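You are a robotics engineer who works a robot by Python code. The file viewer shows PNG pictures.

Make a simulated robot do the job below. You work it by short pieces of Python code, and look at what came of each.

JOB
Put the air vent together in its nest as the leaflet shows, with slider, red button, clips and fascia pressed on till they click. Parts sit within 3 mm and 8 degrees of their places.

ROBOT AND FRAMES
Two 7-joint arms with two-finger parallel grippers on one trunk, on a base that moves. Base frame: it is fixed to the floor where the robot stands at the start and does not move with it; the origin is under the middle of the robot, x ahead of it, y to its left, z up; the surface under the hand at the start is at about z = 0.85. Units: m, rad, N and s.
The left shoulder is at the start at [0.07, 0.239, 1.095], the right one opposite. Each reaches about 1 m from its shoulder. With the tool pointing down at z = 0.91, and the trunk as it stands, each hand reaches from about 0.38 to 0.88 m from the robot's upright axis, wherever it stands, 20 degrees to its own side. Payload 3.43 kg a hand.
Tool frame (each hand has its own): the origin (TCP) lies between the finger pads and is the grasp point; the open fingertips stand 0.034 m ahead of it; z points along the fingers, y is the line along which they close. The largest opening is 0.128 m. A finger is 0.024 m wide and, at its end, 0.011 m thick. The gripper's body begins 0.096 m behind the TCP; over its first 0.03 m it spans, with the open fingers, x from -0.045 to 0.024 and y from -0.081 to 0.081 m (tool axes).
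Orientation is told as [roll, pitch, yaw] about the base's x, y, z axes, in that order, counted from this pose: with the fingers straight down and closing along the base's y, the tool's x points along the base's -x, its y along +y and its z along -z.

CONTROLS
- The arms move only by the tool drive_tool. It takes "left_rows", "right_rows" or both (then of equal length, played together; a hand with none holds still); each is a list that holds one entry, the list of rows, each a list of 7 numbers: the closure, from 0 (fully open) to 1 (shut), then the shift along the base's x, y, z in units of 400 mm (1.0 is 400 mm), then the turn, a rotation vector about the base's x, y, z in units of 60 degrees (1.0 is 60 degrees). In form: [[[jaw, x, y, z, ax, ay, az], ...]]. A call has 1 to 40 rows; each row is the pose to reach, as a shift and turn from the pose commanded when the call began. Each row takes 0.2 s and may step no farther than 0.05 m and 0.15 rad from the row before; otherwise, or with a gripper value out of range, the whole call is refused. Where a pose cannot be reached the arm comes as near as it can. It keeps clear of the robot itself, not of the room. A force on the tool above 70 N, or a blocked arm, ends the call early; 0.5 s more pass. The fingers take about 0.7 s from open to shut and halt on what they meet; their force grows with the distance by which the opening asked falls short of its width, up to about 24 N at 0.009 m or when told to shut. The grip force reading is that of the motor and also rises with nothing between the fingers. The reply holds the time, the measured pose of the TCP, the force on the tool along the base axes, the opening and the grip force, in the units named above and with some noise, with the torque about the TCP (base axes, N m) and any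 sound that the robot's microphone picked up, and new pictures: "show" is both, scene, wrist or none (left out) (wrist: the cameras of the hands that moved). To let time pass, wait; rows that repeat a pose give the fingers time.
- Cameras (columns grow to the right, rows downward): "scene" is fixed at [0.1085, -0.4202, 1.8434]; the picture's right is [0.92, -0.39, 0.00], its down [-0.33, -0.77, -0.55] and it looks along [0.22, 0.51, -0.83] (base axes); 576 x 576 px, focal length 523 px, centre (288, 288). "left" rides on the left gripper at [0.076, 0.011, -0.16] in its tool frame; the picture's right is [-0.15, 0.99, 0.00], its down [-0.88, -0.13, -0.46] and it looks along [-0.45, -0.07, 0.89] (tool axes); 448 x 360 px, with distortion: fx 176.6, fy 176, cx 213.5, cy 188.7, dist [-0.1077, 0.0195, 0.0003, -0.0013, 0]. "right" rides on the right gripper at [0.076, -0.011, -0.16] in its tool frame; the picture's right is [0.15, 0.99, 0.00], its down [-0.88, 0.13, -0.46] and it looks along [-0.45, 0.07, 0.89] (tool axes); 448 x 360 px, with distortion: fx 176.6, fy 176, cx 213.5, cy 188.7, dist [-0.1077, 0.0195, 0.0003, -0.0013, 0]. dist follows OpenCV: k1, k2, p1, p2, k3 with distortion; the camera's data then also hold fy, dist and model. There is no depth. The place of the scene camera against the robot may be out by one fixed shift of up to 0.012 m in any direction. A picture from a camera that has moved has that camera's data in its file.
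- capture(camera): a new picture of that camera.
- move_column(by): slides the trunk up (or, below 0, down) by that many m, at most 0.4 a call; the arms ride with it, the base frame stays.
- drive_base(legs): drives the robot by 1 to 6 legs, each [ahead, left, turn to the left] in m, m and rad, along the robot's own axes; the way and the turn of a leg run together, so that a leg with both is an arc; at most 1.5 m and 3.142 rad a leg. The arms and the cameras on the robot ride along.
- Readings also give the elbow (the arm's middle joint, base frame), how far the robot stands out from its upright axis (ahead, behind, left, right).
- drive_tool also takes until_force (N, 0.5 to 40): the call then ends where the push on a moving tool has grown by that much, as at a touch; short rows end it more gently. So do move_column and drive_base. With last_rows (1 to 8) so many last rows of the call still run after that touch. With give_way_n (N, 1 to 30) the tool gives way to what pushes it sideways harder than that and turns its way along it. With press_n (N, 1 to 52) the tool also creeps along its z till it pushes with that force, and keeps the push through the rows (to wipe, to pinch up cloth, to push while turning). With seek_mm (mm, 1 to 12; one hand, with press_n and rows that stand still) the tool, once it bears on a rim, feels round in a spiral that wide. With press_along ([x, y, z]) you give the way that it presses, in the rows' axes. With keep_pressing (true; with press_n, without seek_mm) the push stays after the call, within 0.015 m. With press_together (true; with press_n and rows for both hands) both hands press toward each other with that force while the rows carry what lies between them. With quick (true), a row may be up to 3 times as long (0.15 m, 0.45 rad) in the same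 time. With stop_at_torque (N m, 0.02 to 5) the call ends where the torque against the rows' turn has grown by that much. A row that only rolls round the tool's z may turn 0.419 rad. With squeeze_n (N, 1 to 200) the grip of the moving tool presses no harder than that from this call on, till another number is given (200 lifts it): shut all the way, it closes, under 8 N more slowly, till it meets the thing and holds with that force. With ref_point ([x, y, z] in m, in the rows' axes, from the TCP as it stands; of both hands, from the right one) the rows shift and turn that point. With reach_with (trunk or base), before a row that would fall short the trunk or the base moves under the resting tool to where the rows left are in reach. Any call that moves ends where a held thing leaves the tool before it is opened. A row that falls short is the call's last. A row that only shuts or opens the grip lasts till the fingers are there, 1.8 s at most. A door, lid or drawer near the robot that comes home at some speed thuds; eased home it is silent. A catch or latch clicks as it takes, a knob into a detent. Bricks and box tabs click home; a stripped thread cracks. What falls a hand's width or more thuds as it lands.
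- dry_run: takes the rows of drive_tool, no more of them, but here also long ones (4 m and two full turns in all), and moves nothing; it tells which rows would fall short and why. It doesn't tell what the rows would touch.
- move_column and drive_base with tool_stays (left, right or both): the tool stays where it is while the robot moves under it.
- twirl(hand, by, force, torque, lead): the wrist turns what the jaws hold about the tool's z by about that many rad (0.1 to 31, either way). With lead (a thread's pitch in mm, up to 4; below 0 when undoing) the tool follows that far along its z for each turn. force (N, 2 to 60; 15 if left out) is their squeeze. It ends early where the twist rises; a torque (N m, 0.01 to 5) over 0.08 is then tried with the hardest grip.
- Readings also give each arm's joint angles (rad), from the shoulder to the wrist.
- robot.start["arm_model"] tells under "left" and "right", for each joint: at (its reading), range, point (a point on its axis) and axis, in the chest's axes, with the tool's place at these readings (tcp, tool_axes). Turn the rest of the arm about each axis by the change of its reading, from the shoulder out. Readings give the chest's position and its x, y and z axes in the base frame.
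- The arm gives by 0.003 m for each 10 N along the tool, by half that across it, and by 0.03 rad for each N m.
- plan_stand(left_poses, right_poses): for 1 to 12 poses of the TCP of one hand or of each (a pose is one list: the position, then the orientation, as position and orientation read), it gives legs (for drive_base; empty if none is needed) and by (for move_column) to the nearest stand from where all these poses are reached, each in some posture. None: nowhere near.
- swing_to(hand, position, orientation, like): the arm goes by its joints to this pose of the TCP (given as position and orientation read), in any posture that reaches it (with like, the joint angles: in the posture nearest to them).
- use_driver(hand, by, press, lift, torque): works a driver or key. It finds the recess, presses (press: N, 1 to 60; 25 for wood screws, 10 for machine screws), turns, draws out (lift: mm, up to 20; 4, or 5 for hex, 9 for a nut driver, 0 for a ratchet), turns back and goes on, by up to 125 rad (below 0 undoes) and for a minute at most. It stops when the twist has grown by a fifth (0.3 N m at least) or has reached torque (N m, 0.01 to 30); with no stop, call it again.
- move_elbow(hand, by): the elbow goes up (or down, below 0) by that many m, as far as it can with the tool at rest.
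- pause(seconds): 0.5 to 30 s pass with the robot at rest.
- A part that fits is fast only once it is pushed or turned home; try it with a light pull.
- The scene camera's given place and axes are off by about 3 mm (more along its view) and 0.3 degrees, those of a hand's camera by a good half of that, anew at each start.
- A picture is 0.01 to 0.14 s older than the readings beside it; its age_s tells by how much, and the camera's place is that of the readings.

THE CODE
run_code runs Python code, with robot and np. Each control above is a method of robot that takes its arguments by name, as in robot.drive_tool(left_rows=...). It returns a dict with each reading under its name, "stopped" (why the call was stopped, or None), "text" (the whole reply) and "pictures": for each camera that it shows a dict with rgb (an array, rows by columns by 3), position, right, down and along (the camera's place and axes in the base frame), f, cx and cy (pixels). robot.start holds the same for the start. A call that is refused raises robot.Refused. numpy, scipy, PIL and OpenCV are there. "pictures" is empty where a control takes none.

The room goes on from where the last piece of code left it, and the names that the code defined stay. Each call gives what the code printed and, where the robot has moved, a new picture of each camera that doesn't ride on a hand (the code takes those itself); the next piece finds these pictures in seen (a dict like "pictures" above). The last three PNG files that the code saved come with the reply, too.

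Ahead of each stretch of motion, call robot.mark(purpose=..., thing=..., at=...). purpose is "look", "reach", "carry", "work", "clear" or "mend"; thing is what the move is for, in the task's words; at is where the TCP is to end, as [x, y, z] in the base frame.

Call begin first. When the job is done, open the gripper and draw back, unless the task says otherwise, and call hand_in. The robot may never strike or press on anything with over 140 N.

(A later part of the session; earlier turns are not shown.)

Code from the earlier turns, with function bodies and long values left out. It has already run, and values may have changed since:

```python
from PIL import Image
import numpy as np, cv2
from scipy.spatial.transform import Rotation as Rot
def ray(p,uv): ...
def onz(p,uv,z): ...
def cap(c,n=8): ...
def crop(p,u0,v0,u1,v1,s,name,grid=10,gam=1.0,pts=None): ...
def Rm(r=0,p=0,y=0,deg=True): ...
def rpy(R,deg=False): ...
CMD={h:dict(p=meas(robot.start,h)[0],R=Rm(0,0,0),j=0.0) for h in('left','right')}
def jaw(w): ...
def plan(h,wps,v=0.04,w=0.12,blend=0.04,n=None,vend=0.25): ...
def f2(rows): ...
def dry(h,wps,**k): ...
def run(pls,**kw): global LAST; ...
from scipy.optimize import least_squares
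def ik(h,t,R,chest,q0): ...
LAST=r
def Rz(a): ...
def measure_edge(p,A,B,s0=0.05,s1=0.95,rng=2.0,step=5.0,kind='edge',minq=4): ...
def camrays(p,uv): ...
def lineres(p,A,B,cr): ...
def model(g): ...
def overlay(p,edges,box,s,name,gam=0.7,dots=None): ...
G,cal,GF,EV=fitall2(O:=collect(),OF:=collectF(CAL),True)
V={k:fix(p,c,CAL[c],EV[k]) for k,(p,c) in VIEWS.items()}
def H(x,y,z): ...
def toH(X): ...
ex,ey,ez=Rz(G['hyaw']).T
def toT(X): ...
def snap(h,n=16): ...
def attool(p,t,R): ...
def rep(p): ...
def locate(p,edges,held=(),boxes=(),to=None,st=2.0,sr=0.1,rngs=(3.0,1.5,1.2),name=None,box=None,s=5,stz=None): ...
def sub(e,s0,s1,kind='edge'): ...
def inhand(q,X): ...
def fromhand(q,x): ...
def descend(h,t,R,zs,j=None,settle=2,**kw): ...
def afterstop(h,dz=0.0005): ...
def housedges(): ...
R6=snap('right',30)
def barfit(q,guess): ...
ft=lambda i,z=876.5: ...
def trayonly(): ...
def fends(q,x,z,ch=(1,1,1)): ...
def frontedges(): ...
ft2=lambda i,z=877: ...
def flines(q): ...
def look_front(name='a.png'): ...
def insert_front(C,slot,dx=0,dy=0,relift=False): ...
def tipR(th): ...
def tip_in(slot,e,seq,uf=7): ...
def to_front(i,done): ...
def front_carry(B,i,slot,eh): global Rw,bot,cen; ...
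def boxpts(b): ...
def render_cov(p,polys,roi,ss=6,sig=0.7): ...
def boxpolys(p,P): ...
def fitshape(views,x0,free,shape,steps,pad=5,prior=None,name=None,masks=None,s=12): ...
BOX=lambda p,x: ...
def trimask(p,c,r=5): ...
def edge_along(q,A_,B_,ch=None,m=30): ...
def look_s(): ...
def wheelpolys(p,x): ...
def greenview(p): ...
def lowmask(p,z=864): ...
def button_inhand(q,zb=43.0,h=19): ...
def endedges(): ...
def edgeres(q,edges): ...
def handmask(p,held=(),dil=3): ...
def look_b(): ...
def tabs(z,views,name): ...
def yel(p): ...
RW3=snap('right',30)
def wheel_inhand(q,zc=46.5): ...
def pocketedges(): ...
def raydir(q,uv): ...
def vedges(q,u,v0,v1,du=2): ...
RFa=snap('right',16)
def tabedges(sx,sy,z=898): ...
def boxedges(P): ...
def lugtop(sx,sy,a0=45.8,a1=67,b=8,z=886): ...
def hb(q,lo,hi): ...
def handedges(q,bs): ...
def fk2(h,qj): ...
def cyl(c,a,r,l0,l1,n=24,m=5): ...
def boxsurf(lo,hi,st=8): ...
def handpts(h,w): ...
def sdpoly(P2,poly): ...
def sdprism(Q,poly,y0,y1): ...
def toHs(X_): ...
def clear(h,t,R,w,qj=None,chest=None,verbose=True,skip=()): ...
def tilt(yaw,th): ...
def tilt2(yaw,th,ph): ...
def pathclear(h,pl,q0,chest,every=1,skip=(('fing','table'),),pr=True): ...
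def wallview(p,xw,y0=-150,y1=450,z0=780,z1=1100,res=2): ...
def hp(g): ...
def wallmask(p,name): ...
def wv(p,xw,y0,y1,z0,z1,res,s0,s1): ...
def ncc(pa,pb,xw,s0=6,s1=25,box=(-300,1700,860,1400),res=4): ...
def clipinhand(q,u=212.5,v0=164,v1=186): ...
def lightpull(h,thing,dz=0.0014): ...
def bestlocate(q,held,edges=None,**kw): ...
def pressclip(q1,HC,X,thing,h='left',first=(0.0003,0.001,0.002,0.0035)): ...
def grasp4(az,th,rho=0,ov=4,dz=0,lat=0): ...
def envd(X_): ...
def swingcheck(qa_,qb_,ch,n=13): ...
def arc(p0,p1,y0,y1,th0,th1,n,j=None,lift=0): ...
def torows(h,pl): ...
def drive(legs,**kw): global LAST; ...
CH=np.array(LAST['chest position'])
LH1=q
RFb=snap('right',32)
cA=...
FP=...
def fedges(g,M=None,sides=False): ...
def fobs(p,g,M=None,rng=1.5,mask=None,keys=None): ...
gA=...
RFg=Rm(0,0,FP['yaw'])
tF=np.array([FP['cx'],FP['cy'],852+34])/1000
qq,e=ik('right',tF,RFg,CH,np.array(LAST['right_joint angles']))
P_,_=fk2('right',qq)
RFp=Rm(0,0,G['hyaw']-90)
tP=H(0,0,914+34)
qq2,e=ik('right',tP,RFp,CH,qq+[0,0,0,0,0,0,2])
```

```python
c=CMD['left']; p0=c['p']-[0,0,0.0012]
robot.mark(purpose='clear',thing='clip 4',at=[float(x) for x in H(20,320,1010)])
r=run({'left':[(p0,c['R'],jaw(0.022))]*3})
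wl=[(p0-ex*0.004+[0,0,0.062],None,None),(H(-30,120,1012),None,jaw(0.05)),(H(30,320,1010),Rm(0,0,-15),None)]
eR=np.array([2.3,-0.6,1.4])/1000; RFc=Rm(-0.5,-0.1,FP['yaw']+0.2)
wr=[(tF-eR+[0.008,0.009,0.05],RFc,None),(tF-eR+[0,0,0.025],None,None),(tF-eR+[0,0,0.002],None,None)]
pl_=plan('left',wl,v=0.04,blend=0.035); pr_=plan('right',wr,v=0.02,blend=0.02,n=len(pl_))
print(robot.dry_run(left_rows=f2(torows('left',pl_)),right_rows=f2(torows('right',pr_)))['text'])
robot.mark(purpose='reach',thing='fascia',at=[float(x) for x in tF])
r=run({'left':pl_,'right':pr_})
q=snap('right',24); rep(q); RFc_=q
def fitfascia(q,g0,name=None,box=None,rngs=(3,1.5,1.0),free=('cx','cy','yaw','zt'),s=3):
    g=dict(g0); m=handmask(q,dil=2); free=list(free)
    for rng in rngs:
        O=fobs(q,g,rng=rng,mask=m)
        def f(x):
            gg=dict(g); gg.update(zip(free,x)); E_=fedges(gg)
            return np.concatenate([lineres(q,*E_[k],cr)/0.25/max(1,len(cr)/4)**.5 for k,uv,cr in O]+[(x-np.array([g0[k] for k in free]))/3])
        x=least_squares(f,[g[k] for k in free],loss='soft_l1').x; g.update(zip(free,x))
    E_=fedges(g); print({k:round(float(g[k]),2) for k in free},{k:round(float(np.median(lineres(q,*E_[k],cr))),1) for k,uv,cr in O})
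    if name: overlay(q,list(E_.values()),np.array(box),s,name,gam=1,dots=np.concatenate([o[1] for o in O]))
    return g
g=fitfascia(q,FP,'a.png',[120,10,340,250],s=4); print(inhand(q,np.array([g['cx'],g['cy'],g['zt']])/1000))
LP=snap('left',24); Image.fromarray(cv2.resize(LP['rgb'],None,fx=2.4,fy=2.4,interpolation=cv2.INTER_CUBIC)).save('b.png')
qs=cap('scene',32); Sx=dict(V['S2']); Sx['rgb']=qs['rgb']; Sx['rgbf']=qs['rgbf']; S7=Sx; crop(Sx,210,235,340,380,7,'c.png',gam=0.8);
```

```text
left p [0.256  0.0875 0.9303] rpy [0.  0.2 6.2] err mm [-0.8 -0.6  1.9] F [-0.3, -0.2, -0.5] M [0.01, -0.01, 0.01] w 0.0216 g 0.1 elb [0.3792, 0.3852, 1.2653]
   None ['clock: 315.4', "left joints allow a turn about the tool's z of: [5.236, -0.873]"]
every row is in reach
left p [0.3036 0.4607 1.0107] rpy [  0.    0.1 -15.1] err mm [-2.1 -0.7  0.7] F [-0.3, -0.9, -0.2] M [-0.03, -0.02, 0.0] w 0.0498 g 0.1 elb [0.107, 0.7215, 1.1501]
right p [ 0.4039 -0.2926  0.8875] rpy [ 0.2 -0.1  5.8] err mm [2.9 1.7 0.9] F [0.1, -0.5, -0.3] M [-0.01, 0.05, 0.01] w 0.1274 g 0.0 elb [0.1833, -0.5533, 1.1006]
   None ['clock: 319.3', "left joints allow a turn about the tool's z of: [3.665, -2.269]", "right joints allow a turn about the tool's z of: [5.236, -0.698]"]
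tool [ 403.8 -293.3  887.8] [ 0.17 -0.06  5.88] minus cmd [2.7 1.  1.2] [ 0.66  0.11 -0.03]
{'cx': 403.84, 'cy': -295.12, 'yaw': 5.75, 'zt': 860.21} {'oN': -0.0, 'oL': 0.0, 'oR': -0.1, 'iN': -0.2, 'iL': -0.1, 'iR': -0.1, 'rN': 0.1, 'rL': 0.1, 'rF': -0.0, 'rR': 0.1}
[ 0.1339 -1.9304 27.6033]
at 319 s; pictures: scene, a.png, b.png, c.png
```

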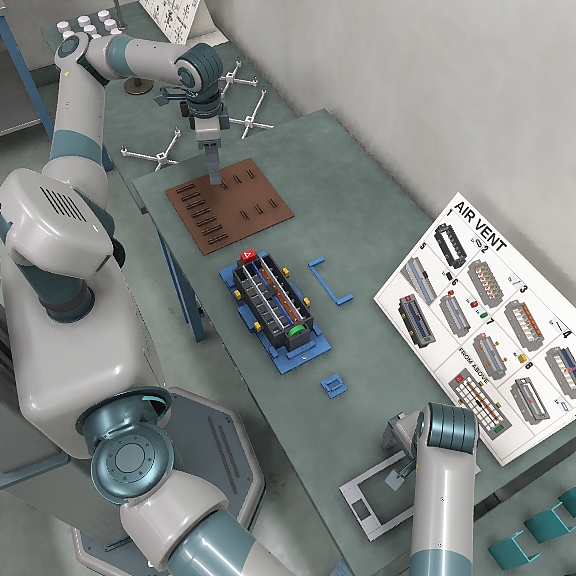

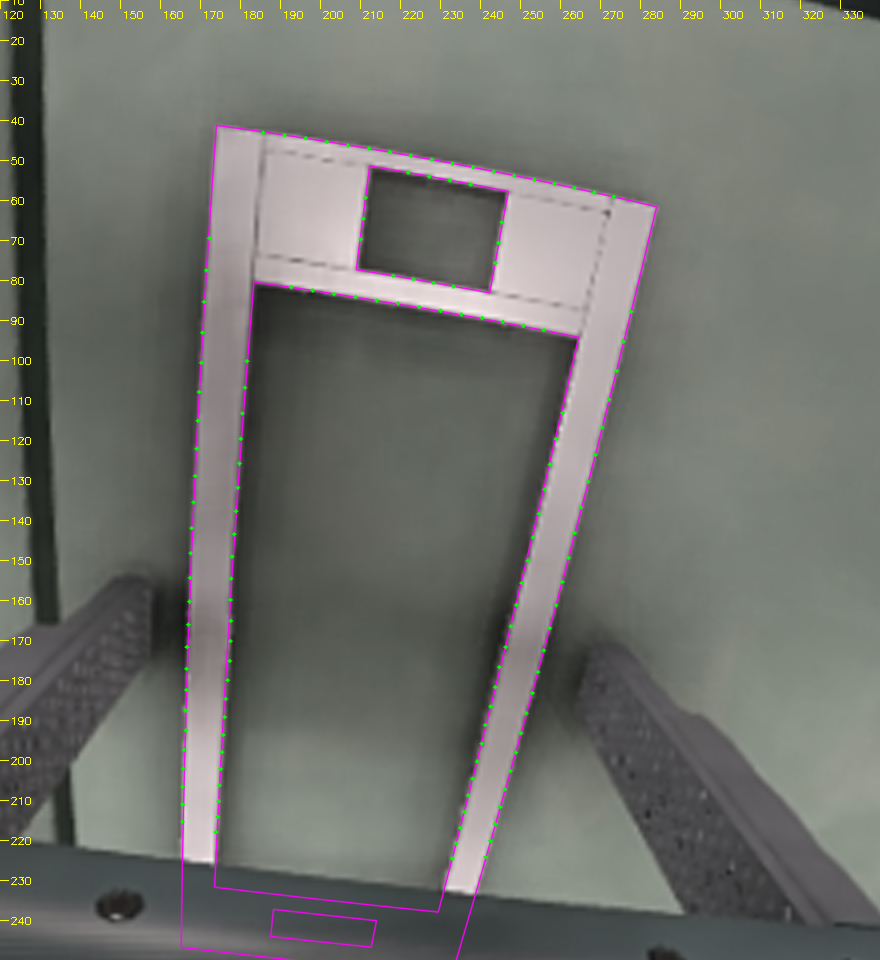

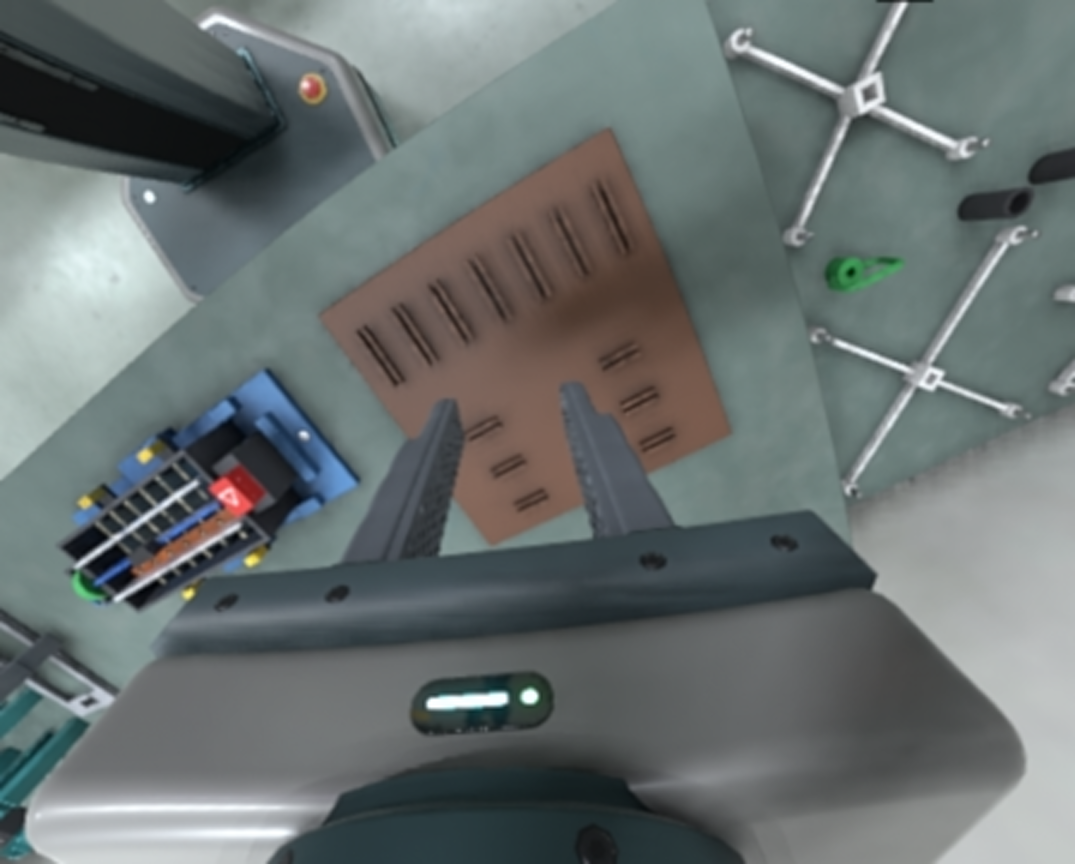

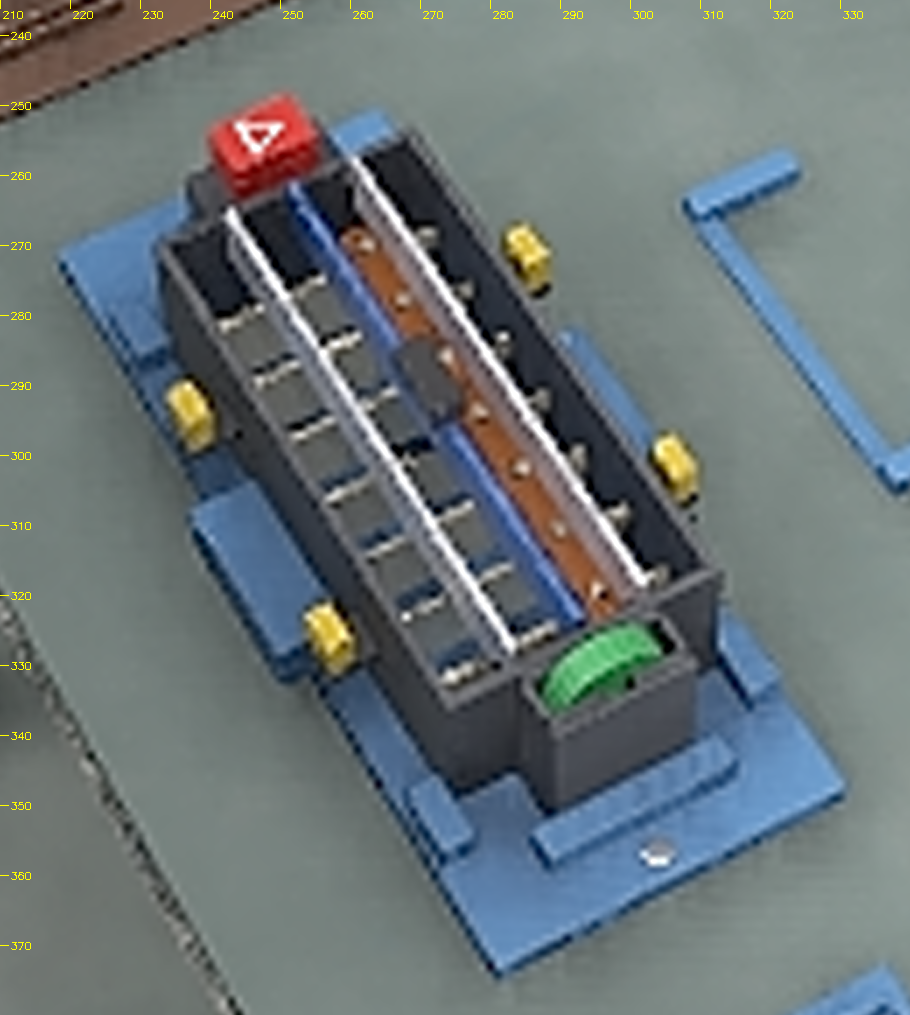

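```python
c=CMD['right']; pg=c['p']+c['R'][:,1]*(-0.0019)+[0,0,-0.0021]; Rg_=Rm(-0.65,-0.05,FP['yaw']+0.1)
r=run({'right':[(c['p']+(pg-c['p'])*0.6,Rg_,jaw(0.115)),(pg,Rg_,jaw(0.105)),(pg,Rg_,jaw(0.08)),(pg,Rg_,jaw(0.08)),(pg,Rg_,jaw(0.08))]})
q=snap('right',24); rep(q); RFd=q
g=fitfascia(q,FP,'a.png',[120,10,340,250],s=4); HFc=inhand(q,np.array([g['cx'],g['cy'],g['zt']])/1000); RHF=q['R'].T@Rz(g['yaw']); print(HFc,np.degrees(Rot.from_matrix(RHF@np.diag([-1,1,-1.])).as_rotvec()))
```

```text
right p [ 0.4036 -0.2953  0.8853] rpy [-0.1  0.   5.7] err mm [2.4 0.9 0.8] F [0.4, -0.5, 0.6] M [0.07, 0.07, -0.03] w 0.0995 g 24.3 elb [0.1851, -0.5531, 1.0956]
   None ['clock: 321.6', "right joints allow a turn about the tool's z of: [5.236, -0.698]"]
tool [ 403.7 -295.5  885.6] [-0.08 -0.04  5.82] minus cmd [2.4 0.6 1.1] [0.56 0.07 0.01]
{'cx': 403.96, 'cy': -295.46, 'yaw': 5.72, 'zt': 859.87} {'oN': -0.0, 'oL': 0.1, 'oR': -0.1, 'iN': -0.2, 'iL': -0.1, 'iR': 0.1, 'rN': 0.1, 'rL': -0.0, 'rF': -0.0, 'rR': 0.0}
[-0.2779  0.0515 25.7823] [-0.0809  0.0386  0.1046]
at 322 s; pictures: scene, a.png
```

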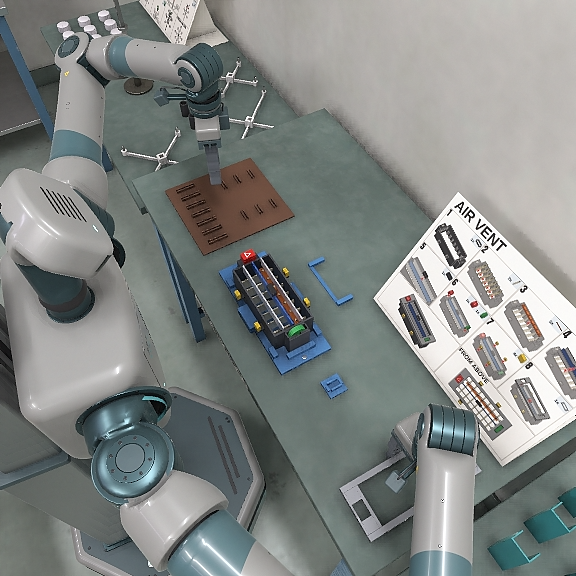

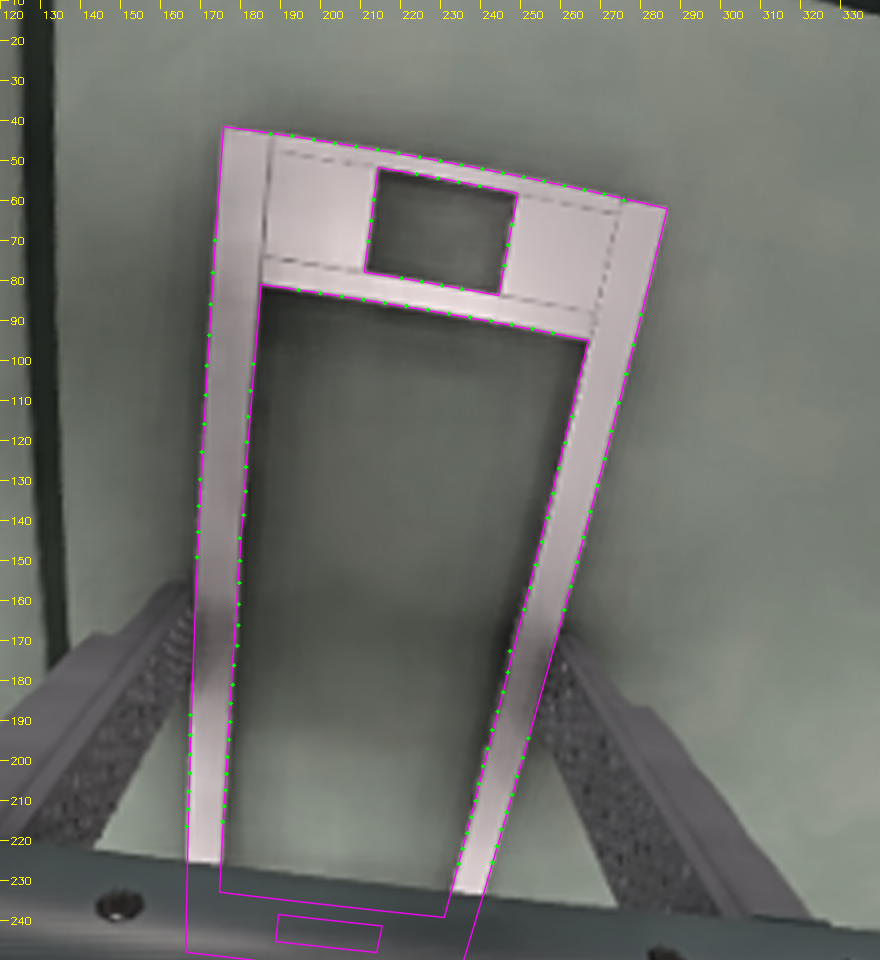

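```python
c=CMD['right']; Rtrue=Rz(G['hyaw']-90)@RHF.T; print(rpy(Rtrue,True))
tP=H(0,0,939)-Rtrue@HFc/1000-np.array([1.5,0.3,1.2])/1000
wr=[(c['p']+[0,0,0.045],None,None),(H(25,-330,980),Rm(-0.4,0,-18),None),(H(3,-40,993),Rm(0,0,G['hyaw']-87),None),(tP+[0,0,0.022],Rtrue,None),(tP,None,None)]
pr_=plan('right',wr,v=0.04,w=0.12,blend=0.03); print([tuple(toH(p).round(0).tolist()) for p,_,_ in pr_])
r=dry('right',wr+[(tP-[0,0,0.025],None,None)],v=0.04,w=0.12,blend=0.03)
if 'every row is in reach' in r['text']:
    robot.mark(purpose='carry',thing='fascia',at=[float(x) for x in tP])
    r=run({'right':pr_})
    q=snap('right',32); rep(q); RFe=q
    crop(q,140,20,320,250,4.5,'a.png',gam=0.8)
    qs=cap('scene',32); Sx=dict(V['S2']); Sx['rgb']=qs['rgb']; Sx['rgbf']=qs['rgbf']; crop(Sx,210,225,340,380,7,'c.png',gam=0.8)
    LP=snap('left',24); crop(LP,10,160,150,280,7,'b.png',gam=0.8)
```

```text
[ -0.081   -0.0385 -83.2528]
[(37.0, -444.0, 901.0), (37.0, -440.0, 928.0), (34.0, -409.0, 945.0), (30.0, -376.0, 960.0), (26.0, -342.0, 975.0), (23.0, -309.0, 981.0), (21.0, -276.0, 982.0), (18.0, -244.0, 984.0), (16.0, -211.0, 985.0), (13.0, -178.0, 987.0), (11.0, -145.0, 988.0), (9.0, -113.0, 990.0), (6.0, -80.0, 991.0), (3.0, -47.0, 993.0), (-0.0, -11.0, 988.0), (-2.0, 0.0, 973.0), (-2.0, 0.0, 964.0)]
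18 rows: every row is in reach
right p [0.3117 0.1416 0.9643] rpy [  0.2   0.  -83.5] err mm [0.3 1.5 0.7] F [-0.1, -0.1, -0.1] M [-0.03, -0.01, 0.0] w 0.0995 g 23.5 elb [0.3956, -0.1857, 1.2418]
   None ['clock: 326.1', "right joints allow a turn about the tool's z of: [3.665, -3.316]"]
tool [312.  142.  964.6] [  0.16  -0.07 -83.46] minus cmd [0.6 1.8 1. ] [-0.   -0.24 -0.21]
at 326 s; pictures: scene, a.png, c.png, b.png
```

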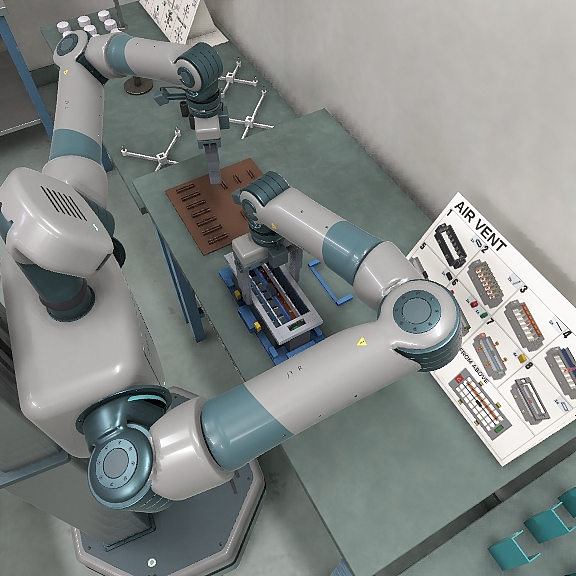

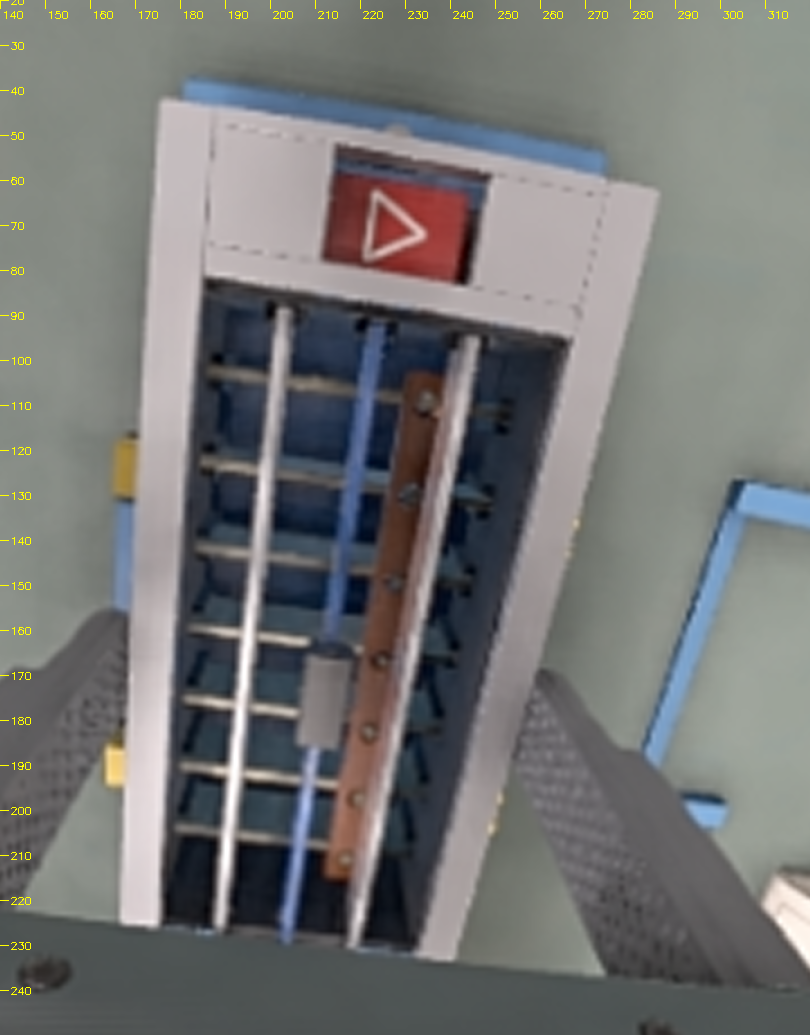

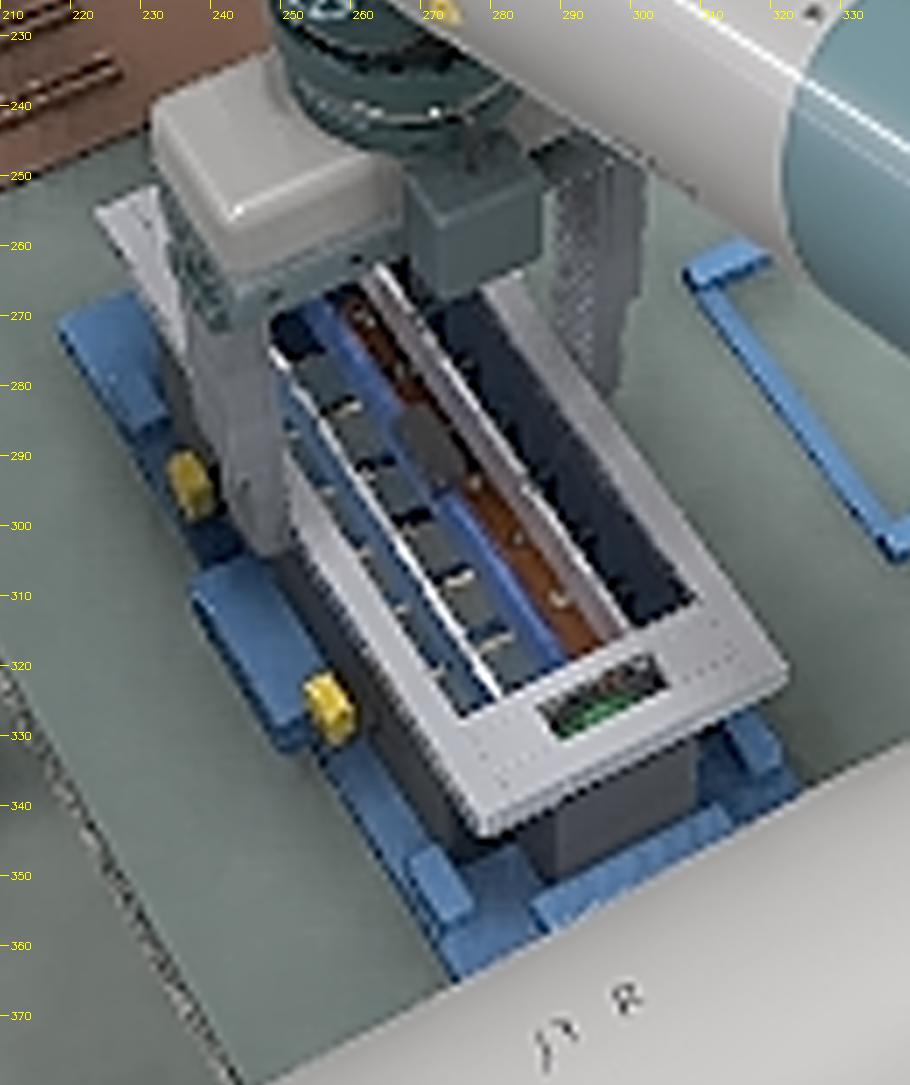

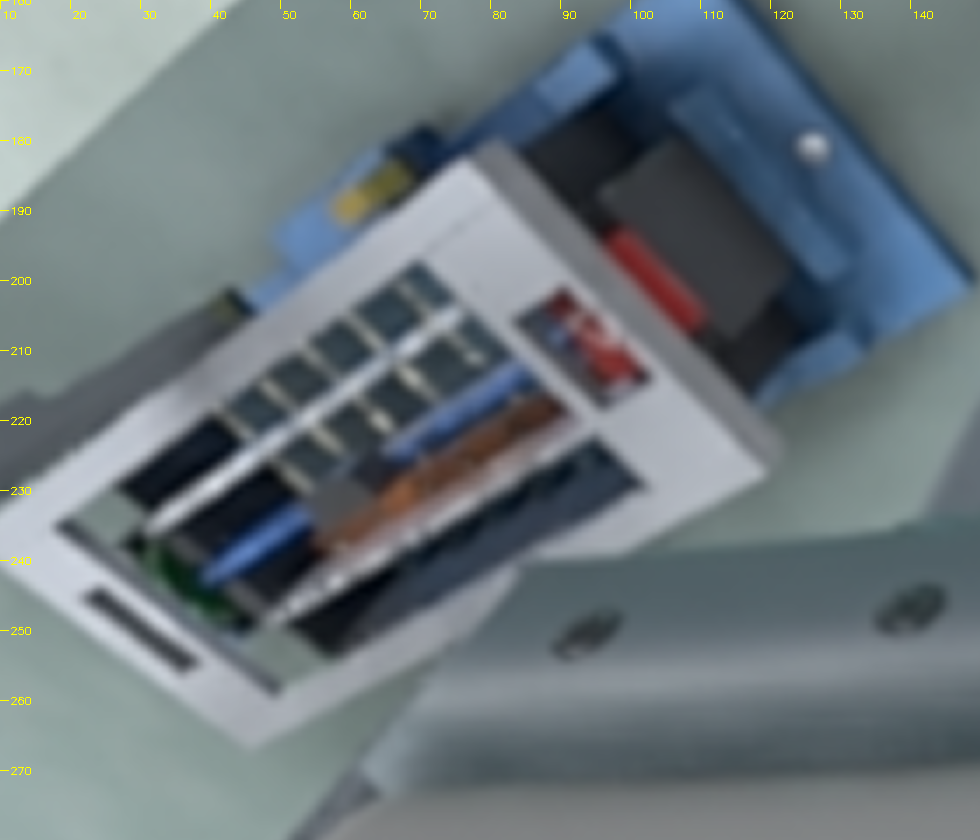

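```python
q=RFe
def Mh(q): return lambda p:fromhand(q,HFc+RHF@np.array(p,float))
# is the fascia where it was in the hand?
O=fobs(q,FP,Mh(q),rng=1.2,mask=handmask(q,dil=2)); E_=fedges(FP,Mh(q)); print({k:round(float(np.median(lineres(q,*E_[k],cr))),2) for k,uv,cr in O})
FB=[((-121,38.3,25.5),(121,50,36)),((-121,-50,25.5),(121,-38.3,36)),((90.5,-50,25.5),(121,-15,32)),((90.5,15,25.5),(121,50,32)),((90.5,-50,25.5),(96,50,32)),((117,-50,25.5),(121,50,32))]
def hm2(q,dil=1): return handmask(q,FB,dil=dil)
E_=model(G)
ed=[sub(E_['riL'],.08,.92),sub(E_['plL'],.03,.97)]+[(H(x,a,923),H(x,b,923),'ridge') for x in(-22,-0.2,21.8) for a,b in((15,85),(-70,-15))]+[(H(-18,y,891.5),H(8,y,891.5),'ridge') for y in(72.3,48.3,24.3,0.3,-23.7,-47.7)]
_hm=handmask
handmask=lambda p,held=(),dil=1:_hm(p,held,dil=1)
q1=locate(q,ed,FB,(),toH,st=2.0,stz=1.0,sr=0.2,rngs=(2.5,1.5,1.0),name='a.png',box=[150,25,300,240],s=5); handmask=_hm
def fpose(q1):
    M=Mh(q1); c_=toH(M((0,0,0))); a,b=toH(M((-106,0,0))),toH(M((106,0,0))); l,r_=toH(M((0,45,0))),toH(M((0,-45,0)))
    print('fascia centre',c_.round(2),'button end',a.round(2),'wheel end',b.round(2),'sides z',l[2].round(2),r_[2].round(2)); return c_
fpose(q1)
for uv in[(214.5,59.3),(244,64.2),(241.5,82.5)]: print(toH(onz(q1,np.array([uv],float),0.9285)).round(1))
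bt=[H(x,y,928.5) for x,y in((-14,97.4),(14,97.4),(14,115.4),(-14,115.4))]
overlay(q1,[(bt[i],bt[(i+1)%4]) for i in range(4)]+[e[:2] for e in ed]+[E_['roL']],np.array([180,40,280,110]),10,'b.png');
```

```text
{'oN': 0.07, 'oL': -0.01, 'oR': -0.06, 'iN': 0.36, 'iL': 0.72, 'iR': -0.23, 'rN': 0.29, 'rL': 0.52, 'rF': 0.04, 'rR': 0.14}
locate: shift [0.94 0.74 0.11] turn [-0.51 -0.02  0.04] sd [0.17 0.21 0.27] edge res [-0.2, -0.1, 0.1, 0.2, 0.2, -0.1, -0.1, -0.1, -0.1, 0.4, -0.2, 0.1, -0.0, 0.0]
tool [312.9 142.7 964.7] [  0.12  -0.58 -83.43] minus cmd [1.6 2.6 1.1] [-0.51 -0.26 -0.17]
fascia centre [  0.41   2.02 938.91] button end [  0.73 108.02 937.91] wheel end [   0.08 -103.97  939.91] sides z 939.07 938.75
[-14.1 115.1 928.5]
[ 13.8 115.4 928.5]
[ 14.5  99.4 928.5]
at 326 s; pictures: a.png, b.png
```

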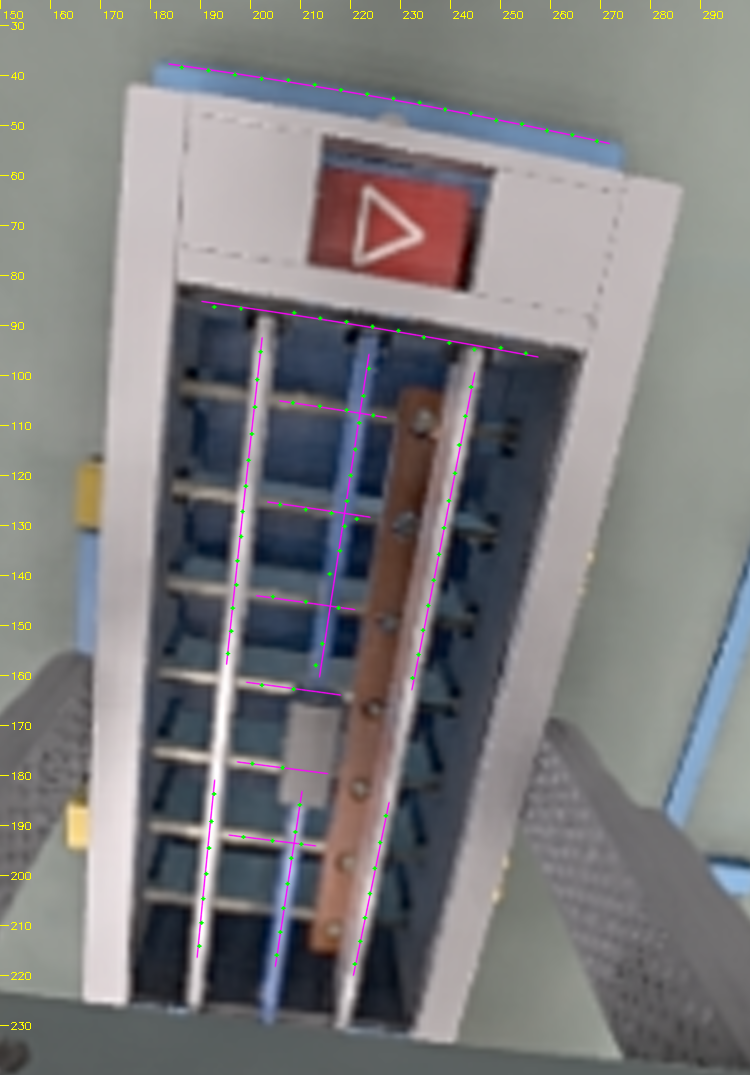

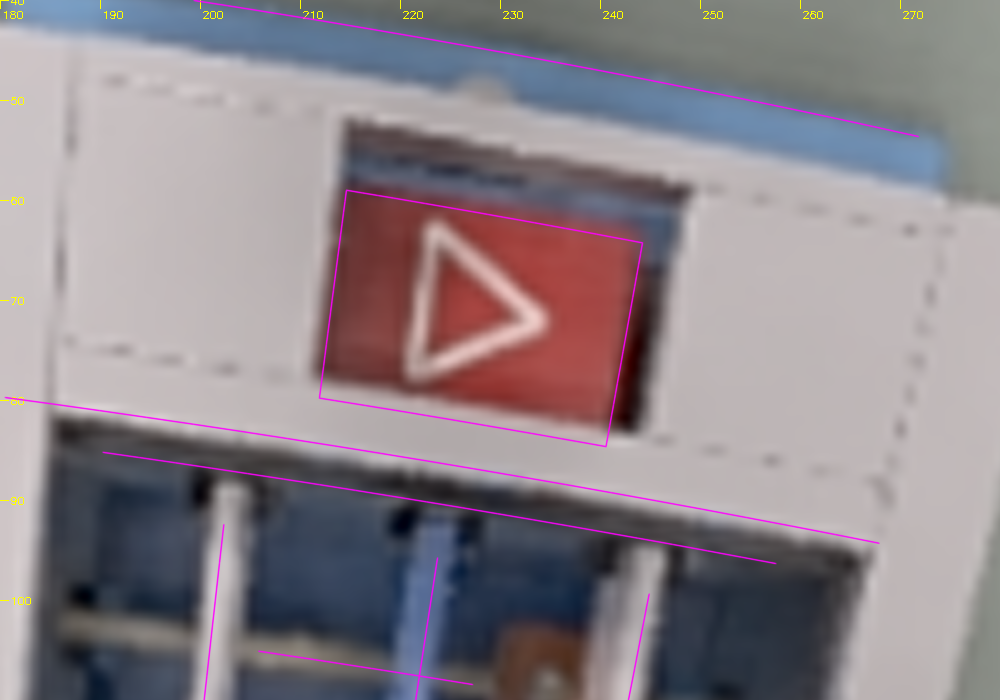

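```python
c=CMD['right']; t=c['p']+ex*(-0.0004)+ey*(-0.0018); Rn=Rot.from_rotvec(np.radians(0.25*ex+0.16*ez+0.1*ey)).as_matrix()@c['R']; z0=c['p'][2]
robot.mark(purpose='carry',thing='fascia',at=[float(x) for x in t-[0,0,0.016]])
r=descend('right',t,Rn,list(z0-np.array([0.001,0.002,0.003,0.0045,0.006,0.0075,0.009])),settle=2,until_force=5); afterstop('right',dz=0.001)
def fmeasure(name='a.png'):
    global handmask
    q=snap('right',32); rep(q)
    O=fobs(q,FP,Mh(q),rng=1.2,mask=_hm(q,dil=2),keys=['oN','oL','oR','rF']); E_=fedges(FP,Mh(q)); print({k:round(float(np.median(lineres(q,*E_[k],cr))),2) for k,uv,cr in O})
    bt=[H(x,y,928.5) for x,y in((-14,97.4),(14,97.4),(14,115.4),(-14,115.4))]
    handmask=lambda p,held=(),dil=1:_hm(p,held,dil=1)
    try: q1=locate(attool(q,q['t']+np.array([0.9,0.7,0])/1000,q['R']),ed+[sub(model(G)['riL'],.08,.92)],FB,(),toH,st=2.0,stz=1.0,sr=0.15,rngs=(2.5,1.5,1.0),name=name,box=[150,25,300,240],s=5)
    finally: handmask=_hm
    fpose(q1); overlay(q1,[(bt[i],bt[(i+1)%4]) for i in range(4)],np.array([180,40,280,110]),10,'b.png'); return q1
q1=fmeasure()
qs=cap('scene',32); Sx=dict(V['S2']); Sx['rgb']=qs['rgb']; Sx['rgbf']=qs['rgbf']; crop(Sx,240,285,335,365,10,'c.png',gam=0.8);
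```

```text
right p [0.3126 0.139  0.9583] rpy [  0.3   0.9 -83.4] err mm [1.4 0.7 3.7] F [0.2, 2.7, 0.9] M [0.21, 0.04, 0.02] w 0.0995 g 23.9 elb [0.3961, -0.1912, 1.2319]
   stopped in row 7 (right hand): the force on the tool changed by as much as was asked; the commanded pose now lies on the row's line, as far along as the tool got ['clock: 328.4', "right joints allow a turn about the tool's z of: [3.665, -3.316]", "stopped in row 7 (right hand): the force on the tool changed by as much as was asked; the commanded pose now lies on the row's line, as far along as the tool got"]
tool [312.6 139.2 958.9] [  0.26   0.86 -83.39] minus cmd [1.4 0.9 1.6] [ 0.69 -0.37 -0.31]
{'oN': -0.07, 'oL': -0.05, 'oR': -0.07, 'rF': 0.09}
locate: shift [ 0.44 -0.15 -0.24] turn [-0.35 -0.01  0.01] sd [0.12 0.28 0.31] edge res [-0.1, 0.0, 0.2, 0.2, -0.0, -0.1, -0.1, -0.1, 0.5, -0.1, 0.2, -0.0, 0.0]
tool [314.  139.7 958.7] [  0.23   0.51 -83.39] minus cmd [2.8 1.5 1.4] [ 0.34 -0.37 -0.3 ]
fascia centre [  1.13  -0.56 932.92] button end [  1.38 105.44 933.93] wheel end [   0.88 -106.55  931.91] sides z 933.16 932.67
at 328 s; pictures: scene, a.png, b.png, c.png
```

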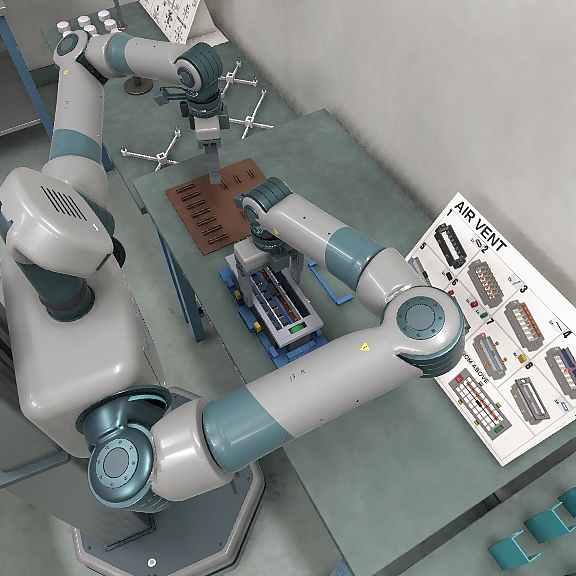

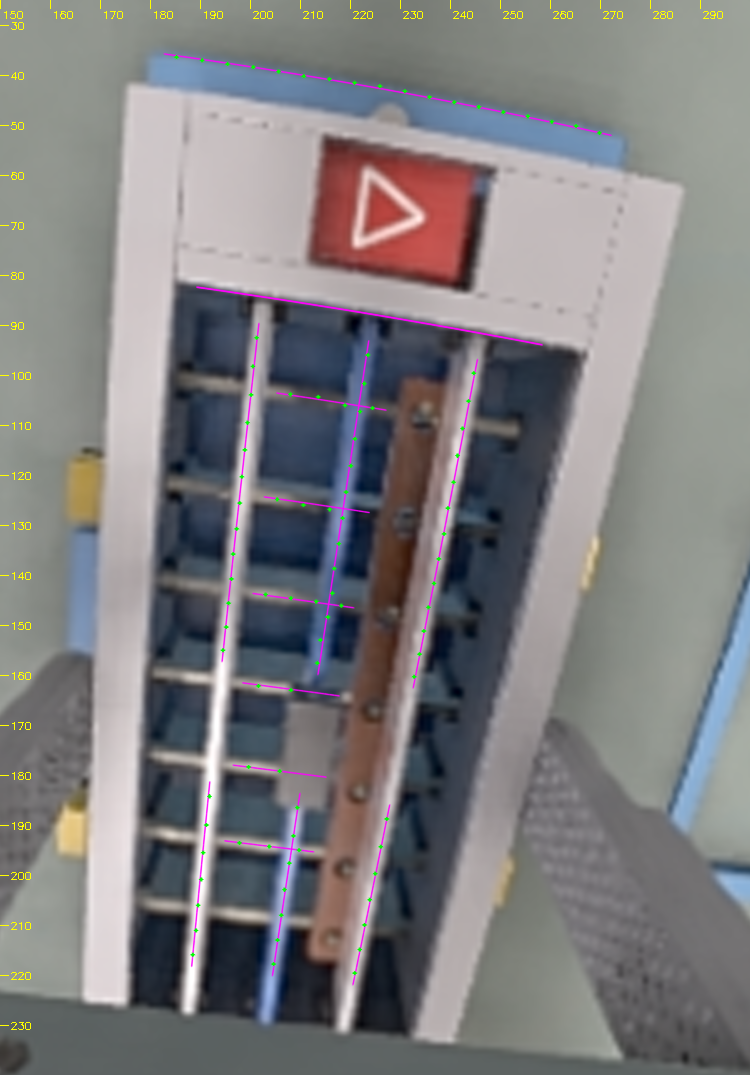

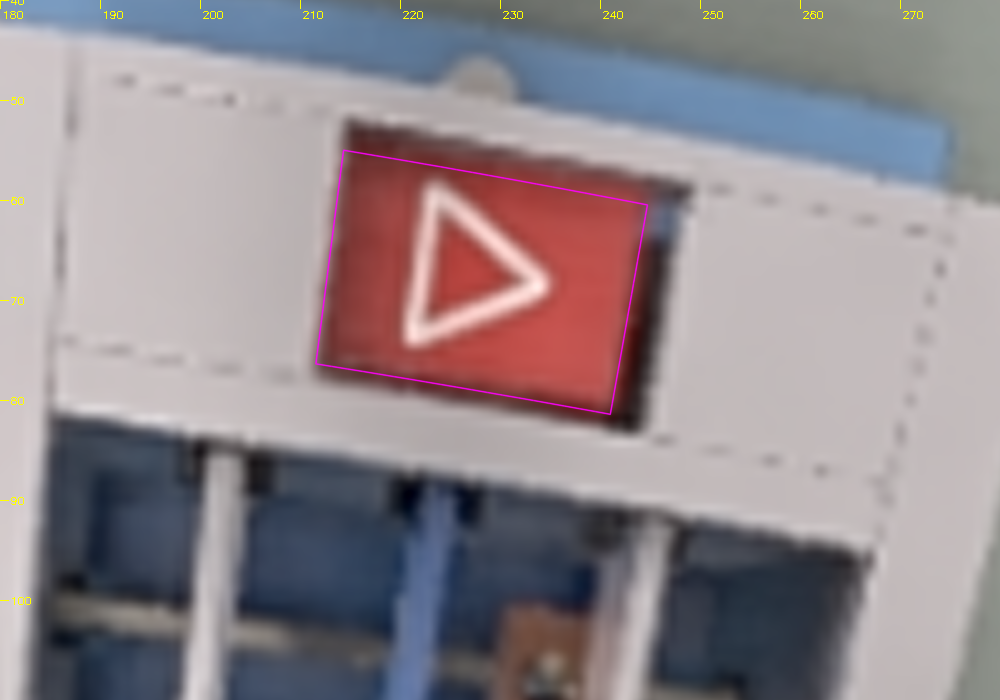

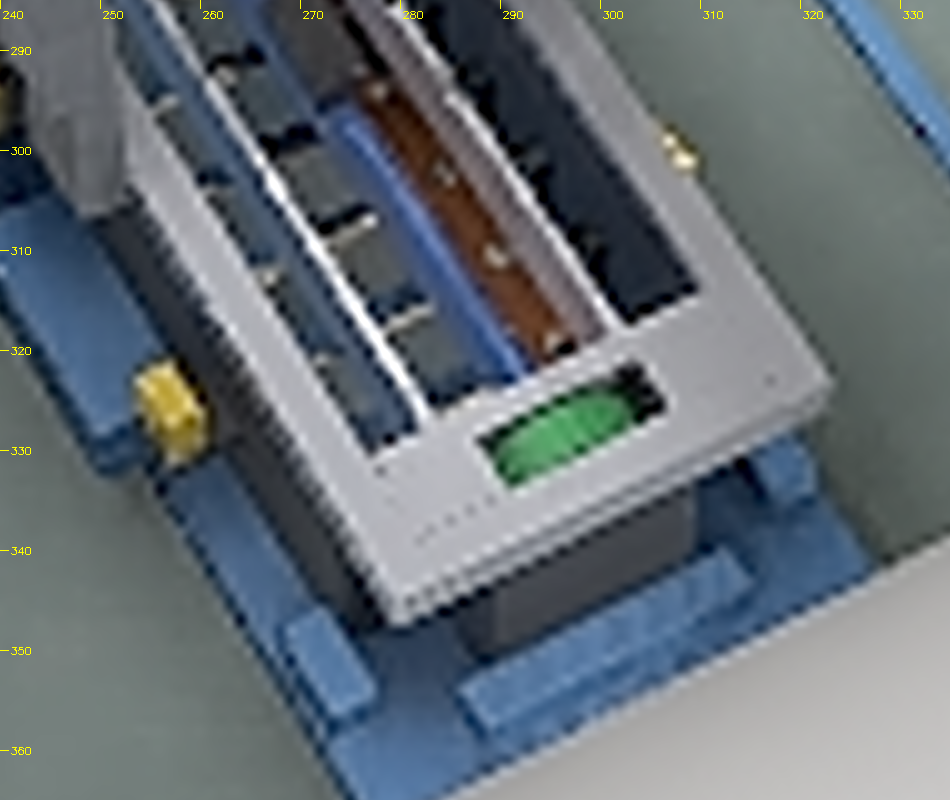

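```python
robot.mark(purpose='mend',thing='fascia',at=[float(x) for x in CMD['right']['p']])
c=CMD['right']; t=c['p']+ex*(-0.0013)+ey*(0.0003)+[0,0,0.0012]; Rn=Rot.from_rotvec(np.radians(-0.15*ex+0.1*ez+0.1*ey)).as_matrix()@c['R']
r=run({'right':[(c['p']+(t-c['p'])*[.4,.4,1],Rn,c['j']),(t,Rn,c['j'])]})
q1=fmeasure()
```

```text
right p [0.3116 0.1402 0.9606] rpy [  0.2   0.2 -83.3] err mm [1.7 1.8 2.1] F [1.3, 4.7, -0.4] M [0.22, -0.06, -0.1] w 0.0995 g 24.1 elb [0.3974, -0.1909, 1.2357]
   None ['clock: 329.3', "right joints allow a turn about the tool's z of: [3.665, -3.316]"]
tool [312.1 139.9 960.6] [  0.26   0.27 -83.32] minus cmd [2.3 1.5 2.1] [ 0.27 -0.51 -0.32]
{'oN': -0.09, 'oL': -0.05, 'oR': -0.03, 'rF': 0.07}
locate: shift [ 0.47 -0.61 -0.79] turn [-0.37 -0.02 -0.1 ] sd [0.13 0.32 0.34] edge res [-0.0, -0.0, 0.2, 0.1, -0.0, -0.1, -0.1, -0.3, 0.2, -0.0, 0.2, -0.0, -0.0]
tool [313.5 140.  959.8] [  0.23  -0.1  -83.42] minus cmd [3.6 1.6 1.3] [-0.1  -0.53 -0.43]
fascia centre [  0.71  -0.49 934.05] button end [  1.02 105.51 933.93] wheel end [   0.4  -106.49  934.16] sides z 934.29 933.8
at 329 s; pictures: scene, a.png, b.png
```

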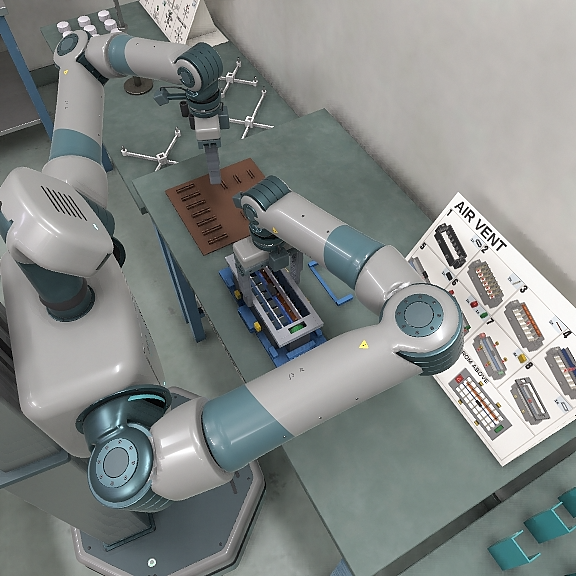

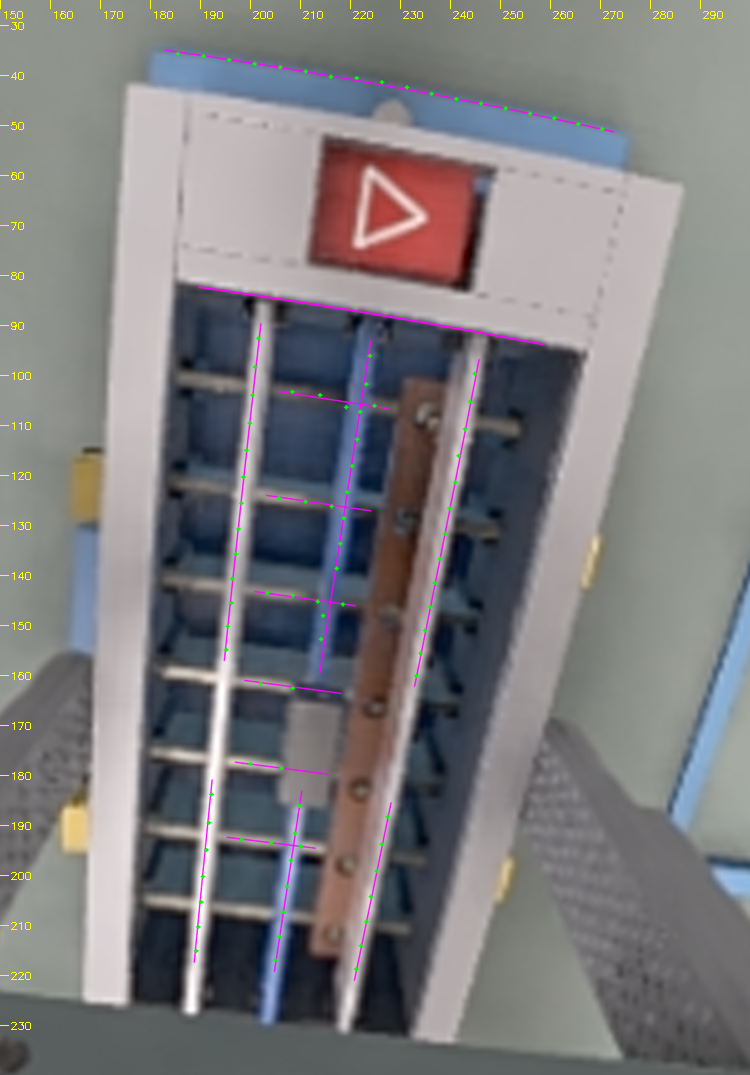

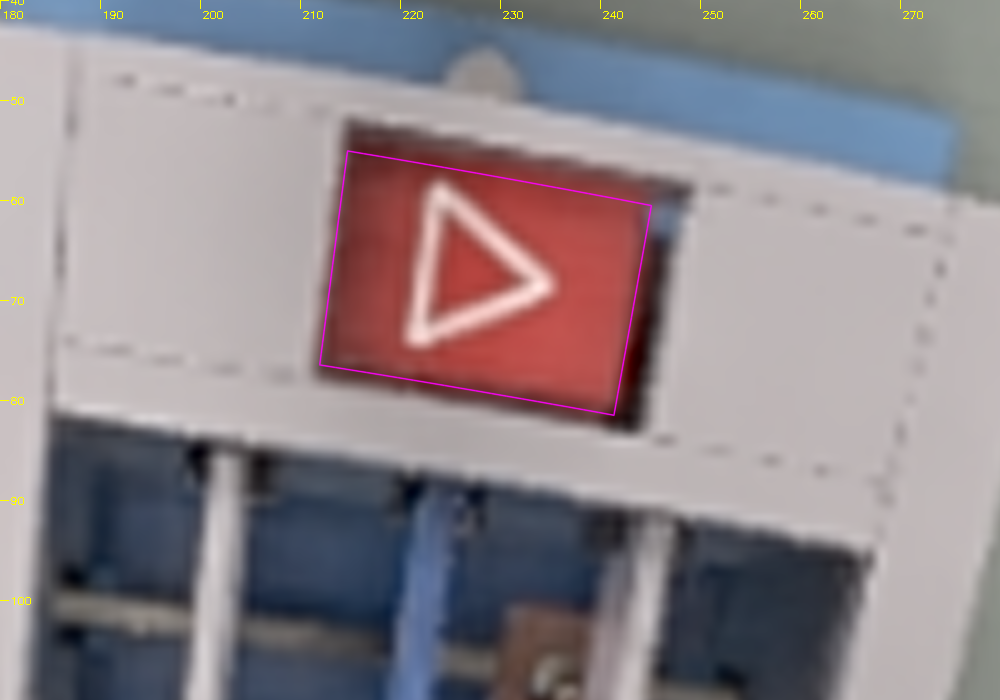

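```python
r=robot.capture(camera='left'); print([k for k in r])
LP=snap('left',48); crop(LP,10,160,150,280,7,'b.png',gam=0.7)
q=q1; crop(q,185,45,275,105,12,'a.png',gam=0.6)
# leaflet's panel 8 and top view for the fascia's place
crop(RFb,160,195,245,240,12,'c.png',gam=1.2);
```

```text
['stopped', 'text', 'taken', 'pictures']
at 329 s; pictures: b.png, a.png, c.png
```

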